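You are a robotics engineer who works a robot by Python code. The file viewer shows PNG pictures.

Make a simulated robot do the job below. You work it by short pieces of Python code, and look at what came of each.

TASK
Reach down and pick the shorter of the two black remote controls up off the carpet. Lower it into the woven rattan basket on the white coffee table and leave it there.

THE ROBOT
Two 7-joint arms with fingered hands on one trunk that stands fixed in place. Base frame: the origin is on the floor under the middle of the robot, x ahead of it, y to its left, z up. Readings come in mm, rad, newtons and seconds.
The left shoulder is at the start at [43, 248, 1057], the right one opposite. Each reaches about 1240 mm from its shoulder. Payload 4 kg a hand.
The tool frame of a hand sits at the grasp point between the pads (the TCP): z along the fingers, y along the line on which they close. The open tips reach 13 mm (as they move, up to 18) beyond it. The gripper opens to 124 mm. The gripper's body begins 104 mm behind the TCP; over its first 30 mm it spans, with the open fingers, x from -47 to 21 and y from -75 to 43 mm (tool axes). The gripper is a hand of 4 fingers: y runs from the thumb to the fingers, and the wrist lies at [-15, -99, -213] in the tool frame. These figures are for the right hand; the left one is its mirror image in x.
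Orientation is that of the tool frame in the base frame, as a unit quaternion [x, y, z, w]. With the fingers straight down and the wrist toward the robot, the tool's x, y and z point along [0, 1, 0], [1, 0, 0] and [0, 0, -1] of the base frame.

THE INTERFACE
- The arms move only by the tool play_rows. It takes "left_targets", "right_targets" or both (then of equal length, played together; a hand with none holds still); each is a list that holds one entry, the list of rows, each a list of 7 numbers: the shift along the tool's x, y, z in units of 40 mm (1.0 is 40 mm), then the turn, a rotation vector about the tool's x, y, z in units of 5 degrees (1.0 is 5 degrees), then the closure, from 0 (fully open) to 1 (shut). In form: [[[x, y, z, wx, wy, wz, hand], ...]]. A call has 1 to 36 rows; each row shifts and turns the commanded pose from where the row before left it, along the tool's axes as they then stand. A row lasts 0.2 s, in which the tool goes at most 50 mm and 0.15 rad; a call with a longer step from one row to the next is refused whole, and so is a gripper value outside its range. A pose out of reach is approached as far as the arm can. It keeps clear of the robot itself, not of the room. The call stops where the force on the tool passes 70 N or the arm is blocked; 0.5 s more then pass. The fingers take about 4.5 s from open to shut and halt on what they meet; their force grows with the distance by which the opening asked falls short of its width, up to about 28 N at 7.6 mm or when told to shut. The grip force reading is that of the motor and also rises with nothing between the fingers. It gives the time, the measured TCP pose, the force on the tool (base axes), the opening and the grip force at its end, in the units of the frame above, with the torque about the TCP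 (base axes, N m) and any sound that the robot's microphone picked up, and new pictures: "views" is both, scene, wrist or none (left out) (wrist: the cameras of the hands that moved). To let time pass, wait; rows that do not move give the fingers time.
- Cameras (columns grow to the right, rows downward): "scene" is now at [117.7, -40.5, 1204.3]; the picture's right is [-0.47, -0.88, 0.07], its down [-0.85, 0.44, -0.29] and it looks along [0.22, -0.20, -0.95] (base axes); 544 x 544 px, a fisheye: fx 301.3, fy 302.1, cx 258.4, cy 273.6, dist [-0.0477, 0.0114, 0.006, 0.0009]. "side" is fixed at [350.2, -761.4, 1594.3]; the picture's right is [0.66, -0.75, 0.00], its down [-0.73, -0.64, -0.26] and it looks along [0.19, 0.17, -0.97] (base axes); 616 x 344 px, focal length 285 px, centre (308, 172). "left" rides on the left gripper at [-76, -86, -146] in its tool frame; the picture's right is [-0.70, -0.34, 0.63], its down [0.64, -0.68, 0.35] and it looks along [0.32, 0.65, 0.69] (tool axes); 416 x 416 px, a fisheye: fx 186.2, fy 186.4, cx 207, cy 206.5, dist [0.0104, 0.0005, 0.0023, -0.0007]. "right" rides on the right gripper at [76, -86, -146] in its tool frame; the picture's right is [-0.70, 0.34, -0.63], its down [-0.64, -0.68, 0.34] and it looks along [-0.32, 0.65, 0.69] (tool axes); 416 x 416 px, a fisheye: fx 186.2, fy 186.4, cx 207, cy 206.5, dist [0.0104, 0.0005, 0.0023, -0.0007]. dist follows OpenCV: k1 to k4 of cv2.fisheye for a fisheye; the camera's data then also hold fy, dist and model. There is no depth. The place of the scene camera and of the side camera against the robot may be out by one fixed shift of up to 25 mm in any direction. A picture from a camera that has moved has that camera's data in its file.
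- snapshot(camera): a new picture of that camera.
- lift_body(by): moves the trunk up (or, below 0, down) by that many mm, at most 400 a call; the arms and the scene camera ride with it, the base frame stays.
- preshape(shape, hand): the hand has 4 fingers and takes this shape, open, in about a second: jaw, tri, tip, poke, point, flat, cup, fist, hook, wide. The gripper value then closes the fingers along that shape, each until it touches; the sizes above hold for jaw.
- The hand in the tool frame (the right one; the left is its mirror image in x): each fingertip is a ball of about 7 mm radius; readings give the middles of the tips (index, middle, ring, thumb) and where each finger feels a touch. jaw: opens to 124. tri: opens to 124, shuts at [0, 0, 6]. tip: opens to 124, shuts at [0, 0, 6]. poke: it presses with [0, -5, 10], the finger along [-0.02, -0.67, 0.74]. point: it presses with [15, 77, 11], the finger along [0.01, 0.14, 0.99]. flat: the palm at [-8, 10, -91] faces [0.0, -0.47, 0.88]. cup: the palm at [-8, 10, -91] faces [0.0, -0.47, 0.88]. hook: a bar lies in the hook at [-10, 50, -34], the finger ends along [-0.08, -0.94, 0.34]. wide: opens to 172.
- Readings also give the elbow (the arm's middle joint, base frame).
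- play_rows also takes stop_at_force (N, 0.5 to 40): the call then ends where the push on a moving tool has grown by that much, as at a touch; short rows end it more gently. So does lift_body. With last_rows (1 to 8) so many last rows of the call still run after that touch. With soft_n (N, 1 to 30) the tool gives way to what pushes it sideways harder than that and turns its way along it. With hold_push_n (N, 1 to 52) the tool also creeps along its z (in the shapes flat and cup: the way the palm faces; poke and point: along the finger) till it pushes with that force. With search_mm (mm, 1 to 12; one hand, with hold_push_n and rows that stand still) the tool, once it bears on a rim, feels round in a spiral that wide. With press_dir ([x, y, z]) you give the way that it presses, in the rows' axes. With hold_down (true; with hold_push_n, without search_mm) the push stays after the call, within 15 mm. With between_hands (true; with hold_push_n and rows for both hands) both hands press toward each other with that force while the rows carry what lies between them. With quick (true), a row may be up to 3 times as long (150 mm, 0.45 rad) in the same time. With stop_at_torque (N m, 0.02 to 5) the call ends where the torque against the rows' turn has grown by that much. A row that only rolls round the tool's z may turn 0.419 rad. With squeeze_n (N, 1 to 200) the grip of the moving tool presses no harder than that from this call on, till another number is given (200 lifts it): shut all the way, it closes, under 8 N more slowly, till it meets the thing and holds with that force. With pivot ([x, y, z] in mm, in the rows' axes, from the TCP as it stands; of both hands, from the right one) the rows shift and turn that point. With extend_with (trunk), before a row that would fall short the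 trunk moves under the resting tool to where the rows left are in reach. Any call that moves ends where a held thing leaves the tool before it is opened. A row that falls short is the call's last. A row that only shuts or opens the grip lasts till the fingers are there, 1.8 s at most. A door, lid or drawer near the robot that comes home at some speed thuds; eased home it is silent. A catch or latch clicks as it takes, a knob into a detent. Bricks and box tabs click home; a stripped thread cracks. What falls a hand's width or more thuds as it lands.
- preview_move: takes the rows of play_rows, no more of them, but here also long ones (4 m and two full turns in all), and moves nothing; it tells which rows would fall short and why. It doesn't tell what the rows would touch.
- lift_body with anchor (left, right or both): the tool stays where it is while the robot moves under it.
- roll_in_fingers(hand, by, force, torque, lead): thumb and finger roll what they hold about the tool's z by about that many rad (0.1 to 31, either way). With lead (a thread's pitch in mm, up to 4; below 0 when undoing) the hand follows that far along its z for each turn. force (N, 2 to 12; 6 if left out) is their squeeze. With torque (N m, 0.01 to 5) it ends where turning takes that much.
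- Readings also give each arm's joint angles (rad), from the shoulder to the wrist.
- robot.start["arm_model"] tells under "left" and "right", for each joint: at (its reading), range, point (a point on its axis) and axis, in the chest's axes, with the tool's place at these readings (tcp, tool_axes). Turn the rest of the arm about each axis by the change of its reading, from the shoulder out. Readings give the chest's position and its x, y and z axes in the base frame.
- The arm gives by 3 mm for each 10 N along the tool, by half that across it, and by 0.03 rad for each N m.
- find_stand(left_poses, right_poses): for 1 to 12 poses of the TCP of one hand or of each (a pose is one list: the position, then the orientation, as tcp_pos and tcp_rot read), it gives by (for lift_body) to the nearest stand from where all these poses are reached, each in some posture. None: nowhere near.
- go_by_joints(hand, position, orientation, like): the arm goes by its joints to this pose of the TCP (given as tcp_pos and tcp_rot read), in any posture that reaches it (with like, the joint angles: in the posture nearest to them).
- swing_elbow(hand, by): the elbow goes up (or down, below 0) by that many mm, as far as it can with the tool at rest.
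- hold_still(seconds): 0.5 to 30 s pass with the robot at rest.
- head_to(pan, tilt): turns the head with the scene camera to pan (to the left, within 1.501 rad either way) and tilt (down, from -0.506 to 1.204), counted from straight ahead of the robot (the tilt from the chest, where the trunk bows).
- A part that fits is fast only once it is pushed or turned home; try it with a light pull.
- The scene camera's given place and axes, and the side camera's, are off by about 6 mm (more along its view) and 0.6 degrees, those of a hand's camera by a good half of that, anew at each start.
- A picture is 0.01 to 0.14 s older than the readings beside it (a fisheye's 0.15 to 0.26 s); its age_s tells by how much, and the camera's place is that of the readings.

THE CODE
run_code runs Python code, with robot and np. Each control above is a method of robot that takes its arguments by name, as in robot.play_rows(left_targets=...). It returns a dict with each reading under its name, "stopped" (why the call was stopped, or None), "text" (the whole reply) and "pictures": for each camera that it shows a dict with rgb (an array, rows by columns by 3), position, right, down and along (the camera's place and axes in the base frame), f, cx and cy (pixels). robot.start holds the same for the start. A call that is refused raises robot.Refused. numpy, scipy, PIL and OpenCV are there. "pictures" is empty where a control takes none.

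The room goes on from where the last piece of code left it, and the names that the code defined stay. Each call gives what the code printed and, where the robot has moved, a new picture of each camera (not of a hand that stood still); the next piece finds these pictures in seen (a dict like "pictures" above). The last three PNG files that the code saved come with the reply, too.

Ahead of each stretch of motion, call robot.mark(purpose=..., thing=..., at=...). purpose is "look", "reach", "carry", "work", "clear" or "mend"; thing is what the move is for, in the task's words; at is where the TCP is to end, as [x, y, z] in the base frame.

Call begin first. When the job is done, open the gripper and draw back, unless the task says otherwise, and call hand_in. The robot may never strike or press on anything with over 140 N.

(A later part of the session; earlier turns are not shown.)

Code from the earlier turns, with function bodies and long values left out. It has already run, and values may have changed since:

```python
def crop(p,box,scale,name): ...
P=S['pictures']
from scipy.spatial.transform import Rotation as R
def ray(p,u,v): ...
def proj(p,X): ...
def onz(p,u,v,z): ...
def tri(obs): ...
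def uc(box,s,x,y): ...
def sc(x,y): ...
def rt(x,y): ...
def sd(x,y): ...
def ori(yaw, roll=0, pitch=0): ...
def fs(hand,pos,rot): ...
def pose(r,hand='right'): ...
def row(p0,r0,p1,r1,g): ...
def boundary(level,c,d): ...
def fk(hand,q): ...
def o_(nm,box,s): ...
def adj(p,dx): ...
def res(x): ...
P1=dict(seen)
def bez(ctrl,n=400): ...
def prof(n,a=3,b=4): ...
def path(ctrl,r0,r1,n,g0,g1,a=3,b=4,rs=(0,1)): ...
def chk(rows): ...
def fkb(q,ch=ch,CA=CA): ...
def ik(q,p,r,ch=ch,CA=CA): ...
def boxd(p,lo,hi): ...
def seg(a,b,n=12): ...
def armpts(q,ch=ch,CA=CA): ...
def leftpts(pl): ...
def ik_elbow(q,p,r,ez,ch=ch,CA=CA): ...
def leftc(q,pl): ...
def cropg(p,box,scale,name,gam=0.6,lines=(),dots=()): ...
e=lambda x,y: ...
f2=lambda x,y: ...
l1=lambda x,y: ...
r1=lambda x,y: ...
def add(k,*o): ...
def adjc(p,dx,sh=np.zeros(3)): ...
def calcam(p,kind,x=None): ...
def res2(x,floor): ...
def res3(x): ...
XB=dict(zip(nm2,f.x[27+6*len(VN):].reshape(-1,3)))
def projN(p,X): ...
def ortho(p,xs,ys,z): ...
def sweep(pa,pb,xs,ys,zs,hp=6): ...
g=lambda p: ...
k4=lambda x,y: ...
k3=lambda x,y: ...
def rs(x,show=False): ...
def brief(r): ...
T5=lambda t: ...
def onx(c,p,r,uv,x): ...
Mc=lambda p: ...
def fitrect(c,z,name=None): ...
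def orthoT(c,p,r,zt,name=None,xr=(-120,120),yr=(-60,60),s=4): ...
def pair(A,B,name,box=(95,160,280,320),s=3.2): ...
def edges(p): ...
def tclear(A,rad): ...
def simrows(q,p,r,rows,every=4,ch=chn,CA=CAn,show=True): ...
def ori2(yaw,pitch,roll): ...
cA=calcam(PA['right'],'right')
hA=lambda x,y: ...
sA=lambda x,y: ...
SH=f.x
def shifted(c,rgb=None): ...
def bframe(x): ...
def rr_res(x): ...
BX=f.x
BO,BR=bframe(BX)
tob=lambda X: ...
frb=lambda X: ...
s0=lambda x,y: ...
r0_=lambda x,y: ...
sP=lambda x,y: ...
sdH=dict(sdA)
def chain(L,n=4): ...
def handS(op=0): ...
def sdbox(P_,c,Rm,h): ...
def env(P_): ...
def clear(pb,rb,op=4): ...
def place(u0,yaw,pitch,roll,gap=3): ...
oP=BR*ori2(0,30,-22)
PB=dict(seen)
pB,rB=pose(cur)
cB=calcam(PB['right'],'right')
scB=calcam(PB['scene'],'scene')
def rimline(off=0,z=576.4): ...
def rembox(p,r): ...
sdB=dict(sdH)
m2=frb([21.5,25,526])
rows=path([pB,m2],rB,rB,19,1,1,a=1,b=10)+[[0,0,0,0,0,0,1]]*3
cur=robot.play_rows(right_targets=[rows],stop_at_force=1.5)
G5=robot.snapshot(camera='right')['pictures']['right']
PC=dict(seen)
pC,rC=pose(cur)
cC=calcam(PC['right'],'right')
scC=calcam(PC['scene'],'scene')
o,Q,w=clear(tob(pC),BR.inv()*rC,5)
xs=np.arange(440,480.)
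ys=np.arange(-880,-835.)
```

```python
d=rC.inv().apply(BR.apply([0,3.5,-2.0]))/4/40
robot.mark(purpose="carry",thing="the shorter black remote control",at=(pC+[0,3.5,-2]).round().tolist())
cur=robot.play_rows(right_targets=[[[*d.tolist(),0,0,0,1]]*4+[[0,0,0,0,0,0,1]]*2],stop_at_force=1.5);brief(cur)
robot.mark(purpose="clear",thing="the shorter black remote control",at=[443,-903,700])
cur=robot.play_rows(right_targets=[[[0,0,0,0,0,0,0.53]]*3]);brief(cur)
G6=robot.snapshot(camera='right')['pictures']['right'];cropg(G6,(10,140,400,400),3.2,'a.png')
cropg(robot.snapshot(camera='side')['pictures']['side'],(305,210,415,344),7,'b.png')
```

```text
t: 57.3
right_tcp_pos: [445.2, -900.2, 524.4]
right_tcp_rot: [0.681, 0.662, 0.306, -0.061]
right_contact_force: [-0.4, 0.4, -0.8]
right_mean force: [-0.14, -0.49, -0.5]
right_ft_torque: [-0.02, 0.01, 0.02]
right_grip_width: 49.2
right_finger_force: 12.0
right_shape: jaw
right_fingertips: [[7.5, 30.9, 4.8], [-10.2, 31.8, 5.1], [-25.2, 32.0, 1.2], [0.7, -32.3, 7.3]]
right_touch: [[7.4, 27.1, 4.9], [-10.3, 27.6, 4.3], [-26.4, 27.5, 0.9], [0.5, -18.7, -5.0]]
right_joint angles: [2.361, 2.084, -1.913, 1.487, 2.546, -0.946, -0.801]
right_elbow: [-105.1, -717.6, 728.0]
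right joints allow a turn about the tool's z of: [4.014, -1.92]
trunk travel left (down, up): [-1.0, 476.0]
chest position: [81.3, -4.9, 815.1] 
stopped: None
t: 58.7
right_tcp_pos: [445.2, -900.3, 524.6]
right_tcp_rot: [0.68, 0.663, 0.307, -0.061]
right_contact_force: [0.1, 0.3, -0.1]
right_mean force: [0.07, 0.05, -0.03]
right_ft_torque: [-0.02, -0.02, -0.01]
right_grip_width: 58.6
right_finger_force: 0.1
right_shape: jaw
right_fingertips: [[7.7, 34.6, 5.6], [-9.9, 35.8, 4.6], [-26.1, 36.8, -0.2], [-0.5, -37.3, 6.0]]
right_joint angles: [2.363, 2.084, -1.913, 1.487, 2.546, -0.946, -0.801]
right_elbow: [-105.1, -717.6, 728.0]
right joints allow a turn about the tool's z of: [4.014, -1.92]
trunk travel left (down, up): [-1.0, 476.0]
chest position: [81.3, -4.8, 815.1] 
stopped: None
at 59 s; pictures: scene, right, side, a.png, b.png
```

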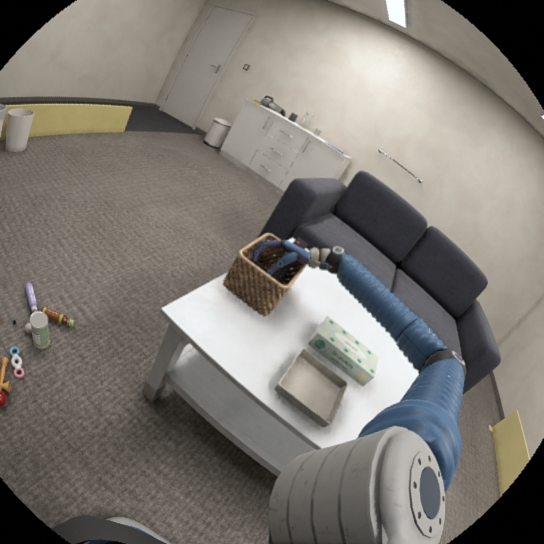

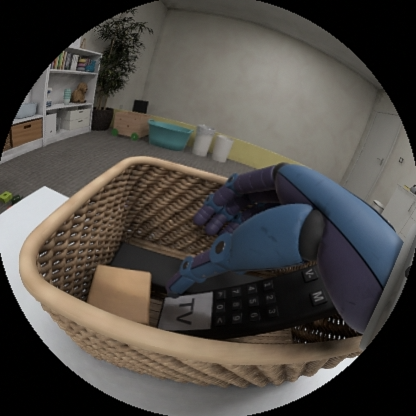

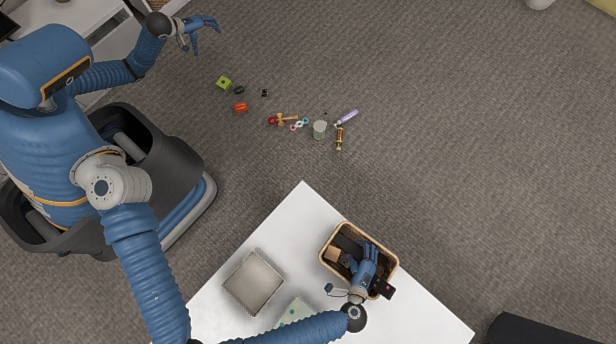

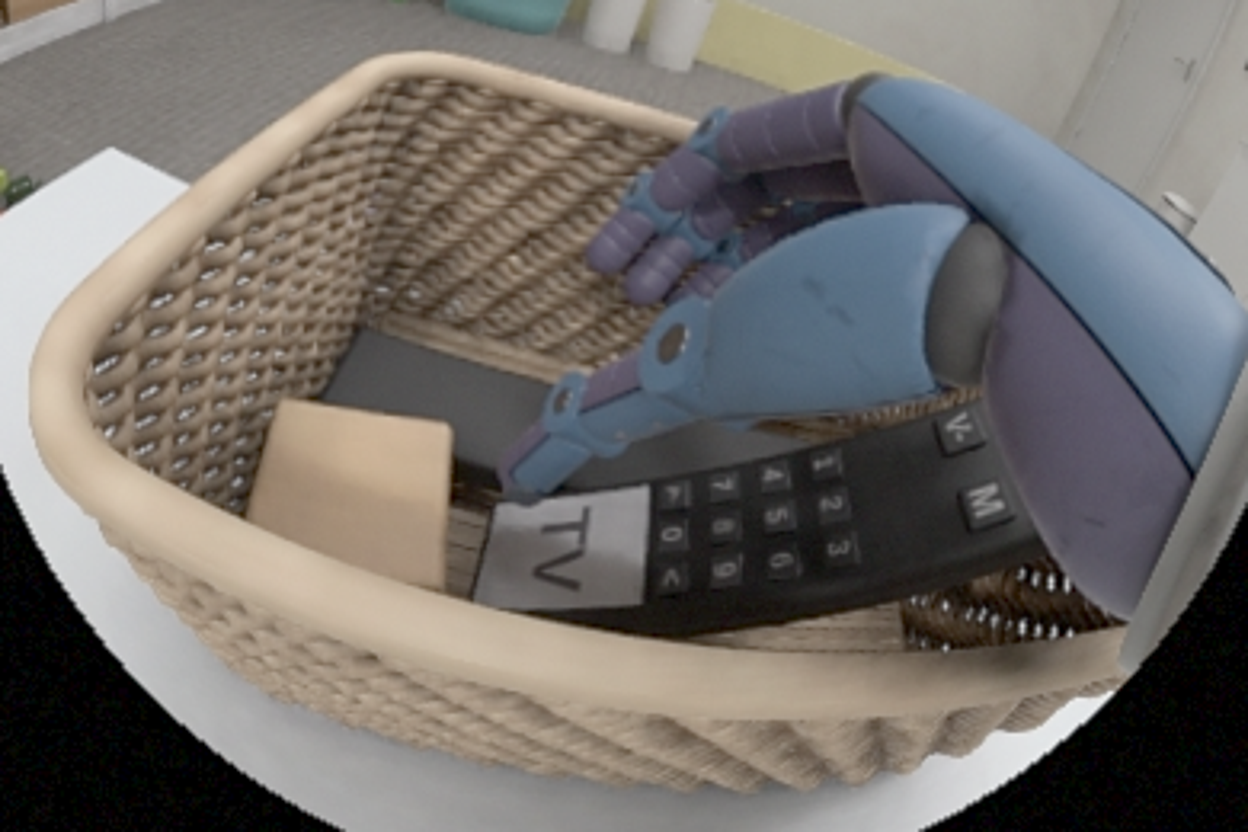

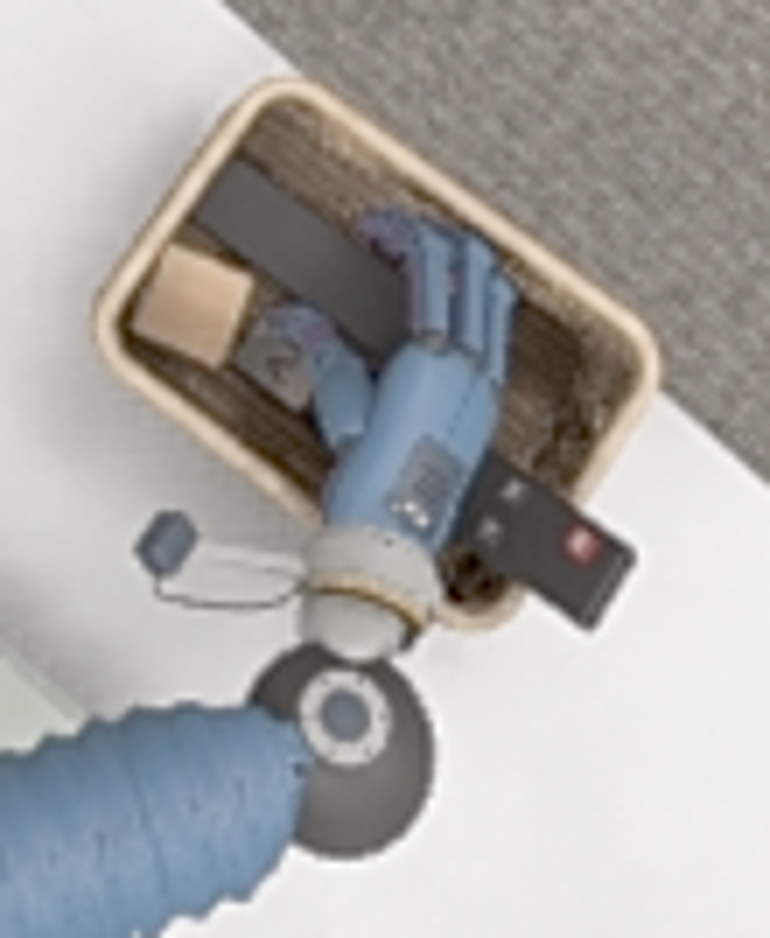

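```python
p0,r0=pose(cur);end=np.array([450,-770,780.])
rows=path([p0,p0+[-14,0,130],p0+[-14,20,230],end],r0,ori2(4.6,10,-10),20,0,0,a=4,b=5,rs=(0.4,1))
z=p0.copy();rq=r0
for w in rows:
    z=z+rq.apply(np.array(w[:3])*40);rq=rq*R.from_rotvec(np.array(w[3:6])*5,degrees=True)
    w[6]=0.53 if z[2]<625 else 0.0
pv=robot.preview_move(right_targets=[rows])['text'];print(chk(rows),pv)
assert pv.startswith('every')
robot.mark(purpose="clear",thing="the shorter black remote control",at=end.tolist())
cur=robot.play_rows(right_targets=[rows]);brief(cur)
F=robot.snapshot(camera='side')['pictures']['side']
pair(P['side'],F,'a.png',box=(305,205,415,315),s=5)
pair(P1['side'],F,'b.png',box=(205,60,375,150),s=3.4)
```

```text
(20, np.float64(20.344762050863356), np.float64(0.04354554554848713)) every row is in reach
right fingertips at the last pose, as now bent (base frame): [[485.0, -762.0, 782.0], [486.0, -779.0, 779.0], [488.0, -796.0, 781.0], [414.0, -773.0, 767.0]]
t: 63.0
right_tcp_pos: [450.2, -771.7, 780.1]
right_tcp_rot: [0.68, 0.722, 0.126, -0.007]
right_contact_force: [-0.1, -0.4, -0.5]
right_ft_torque: [0.02, 0.02, -0.01]
right_grip_width: 123.5
right_finger_force: 0.0
right_shape: jaw
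right_fingertips: [[8.3, 68.6, 4.8], [-9.2, 69.1, 5.5], [-26.4, 70.5, 0.0], [0.2, -69.3, 1.3]]
right_joint angles: [1.979, 2.131, -1.162, 1.906, 2.1, -1.065, -0.236]
right_elbow: [-132.6, -707.2, 842.9]
right joints allow a turn about the tool's z of: [3.84, -1.745]
trunk travel left (down, up): [-1.0, 476.0]
chest position: [80.6, -3.3, 814.5] 
stopped: None
at 63 s; pictures: scene, right, side, a.png, b.png
```

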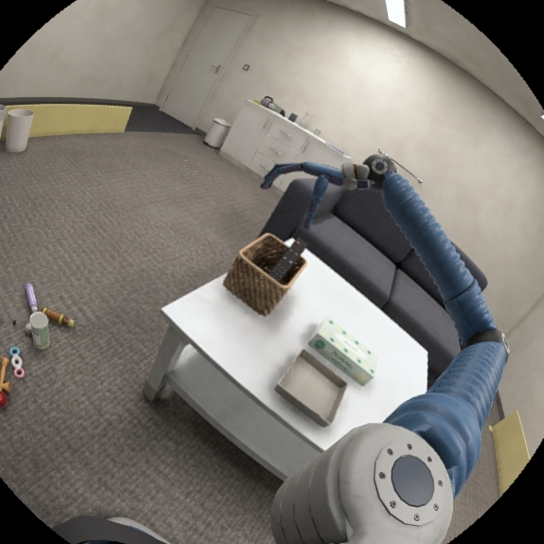

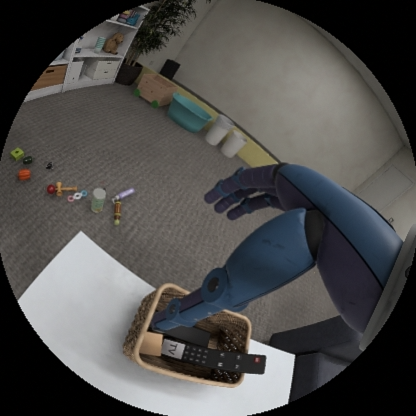

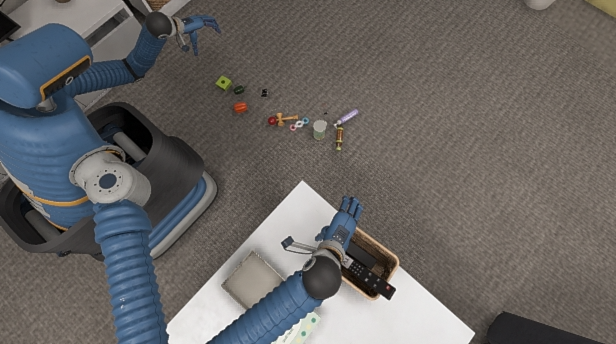

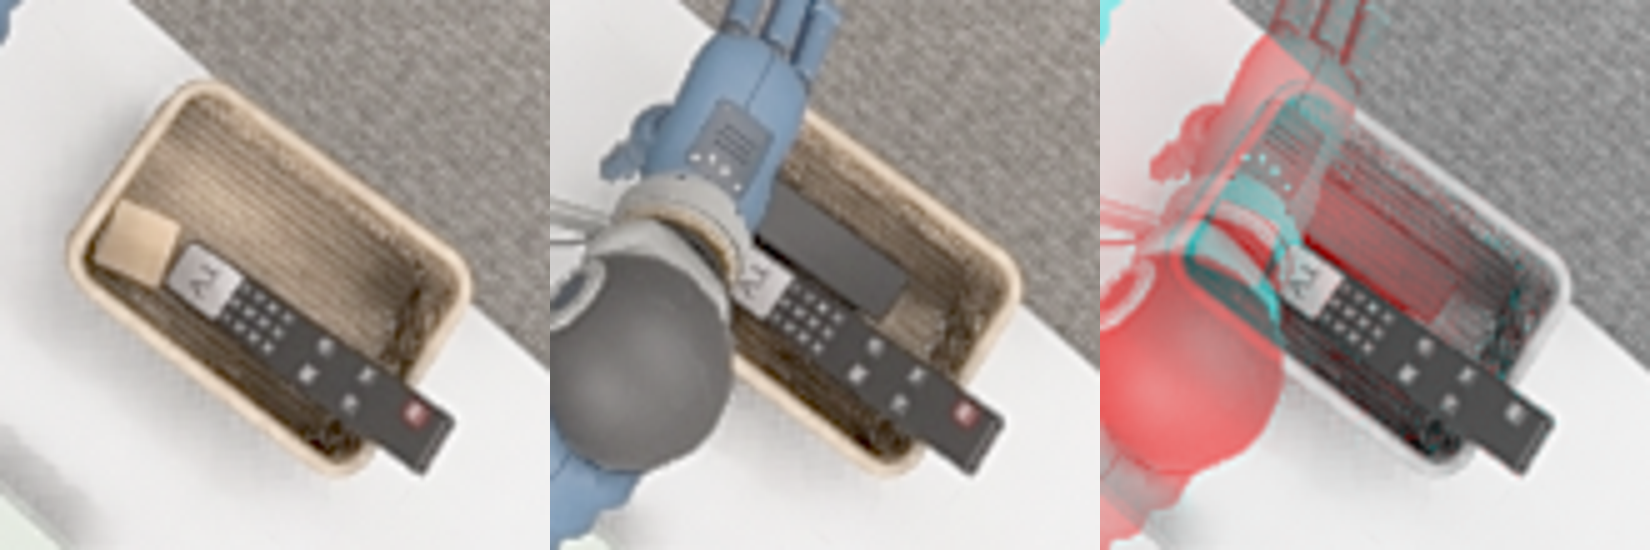

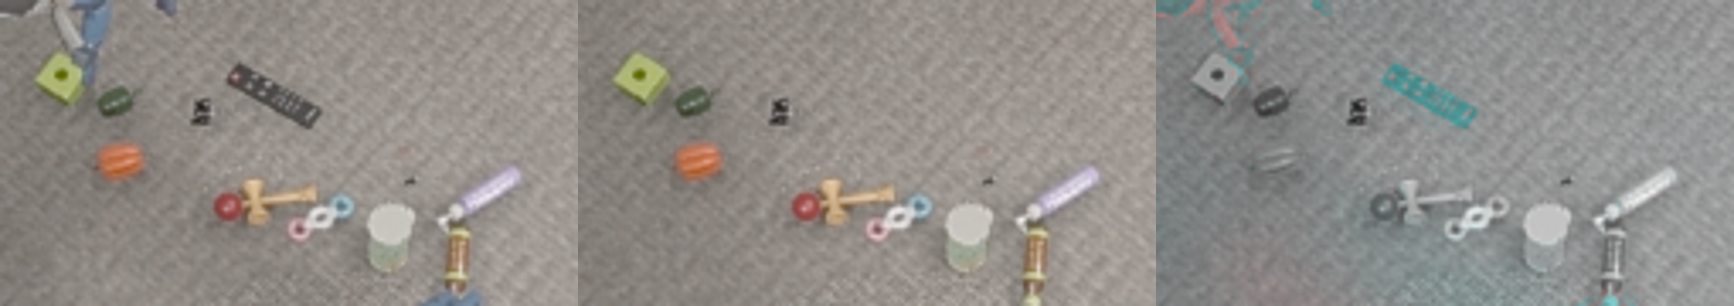

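Request:
hand_in()

```text
Handed in.
```

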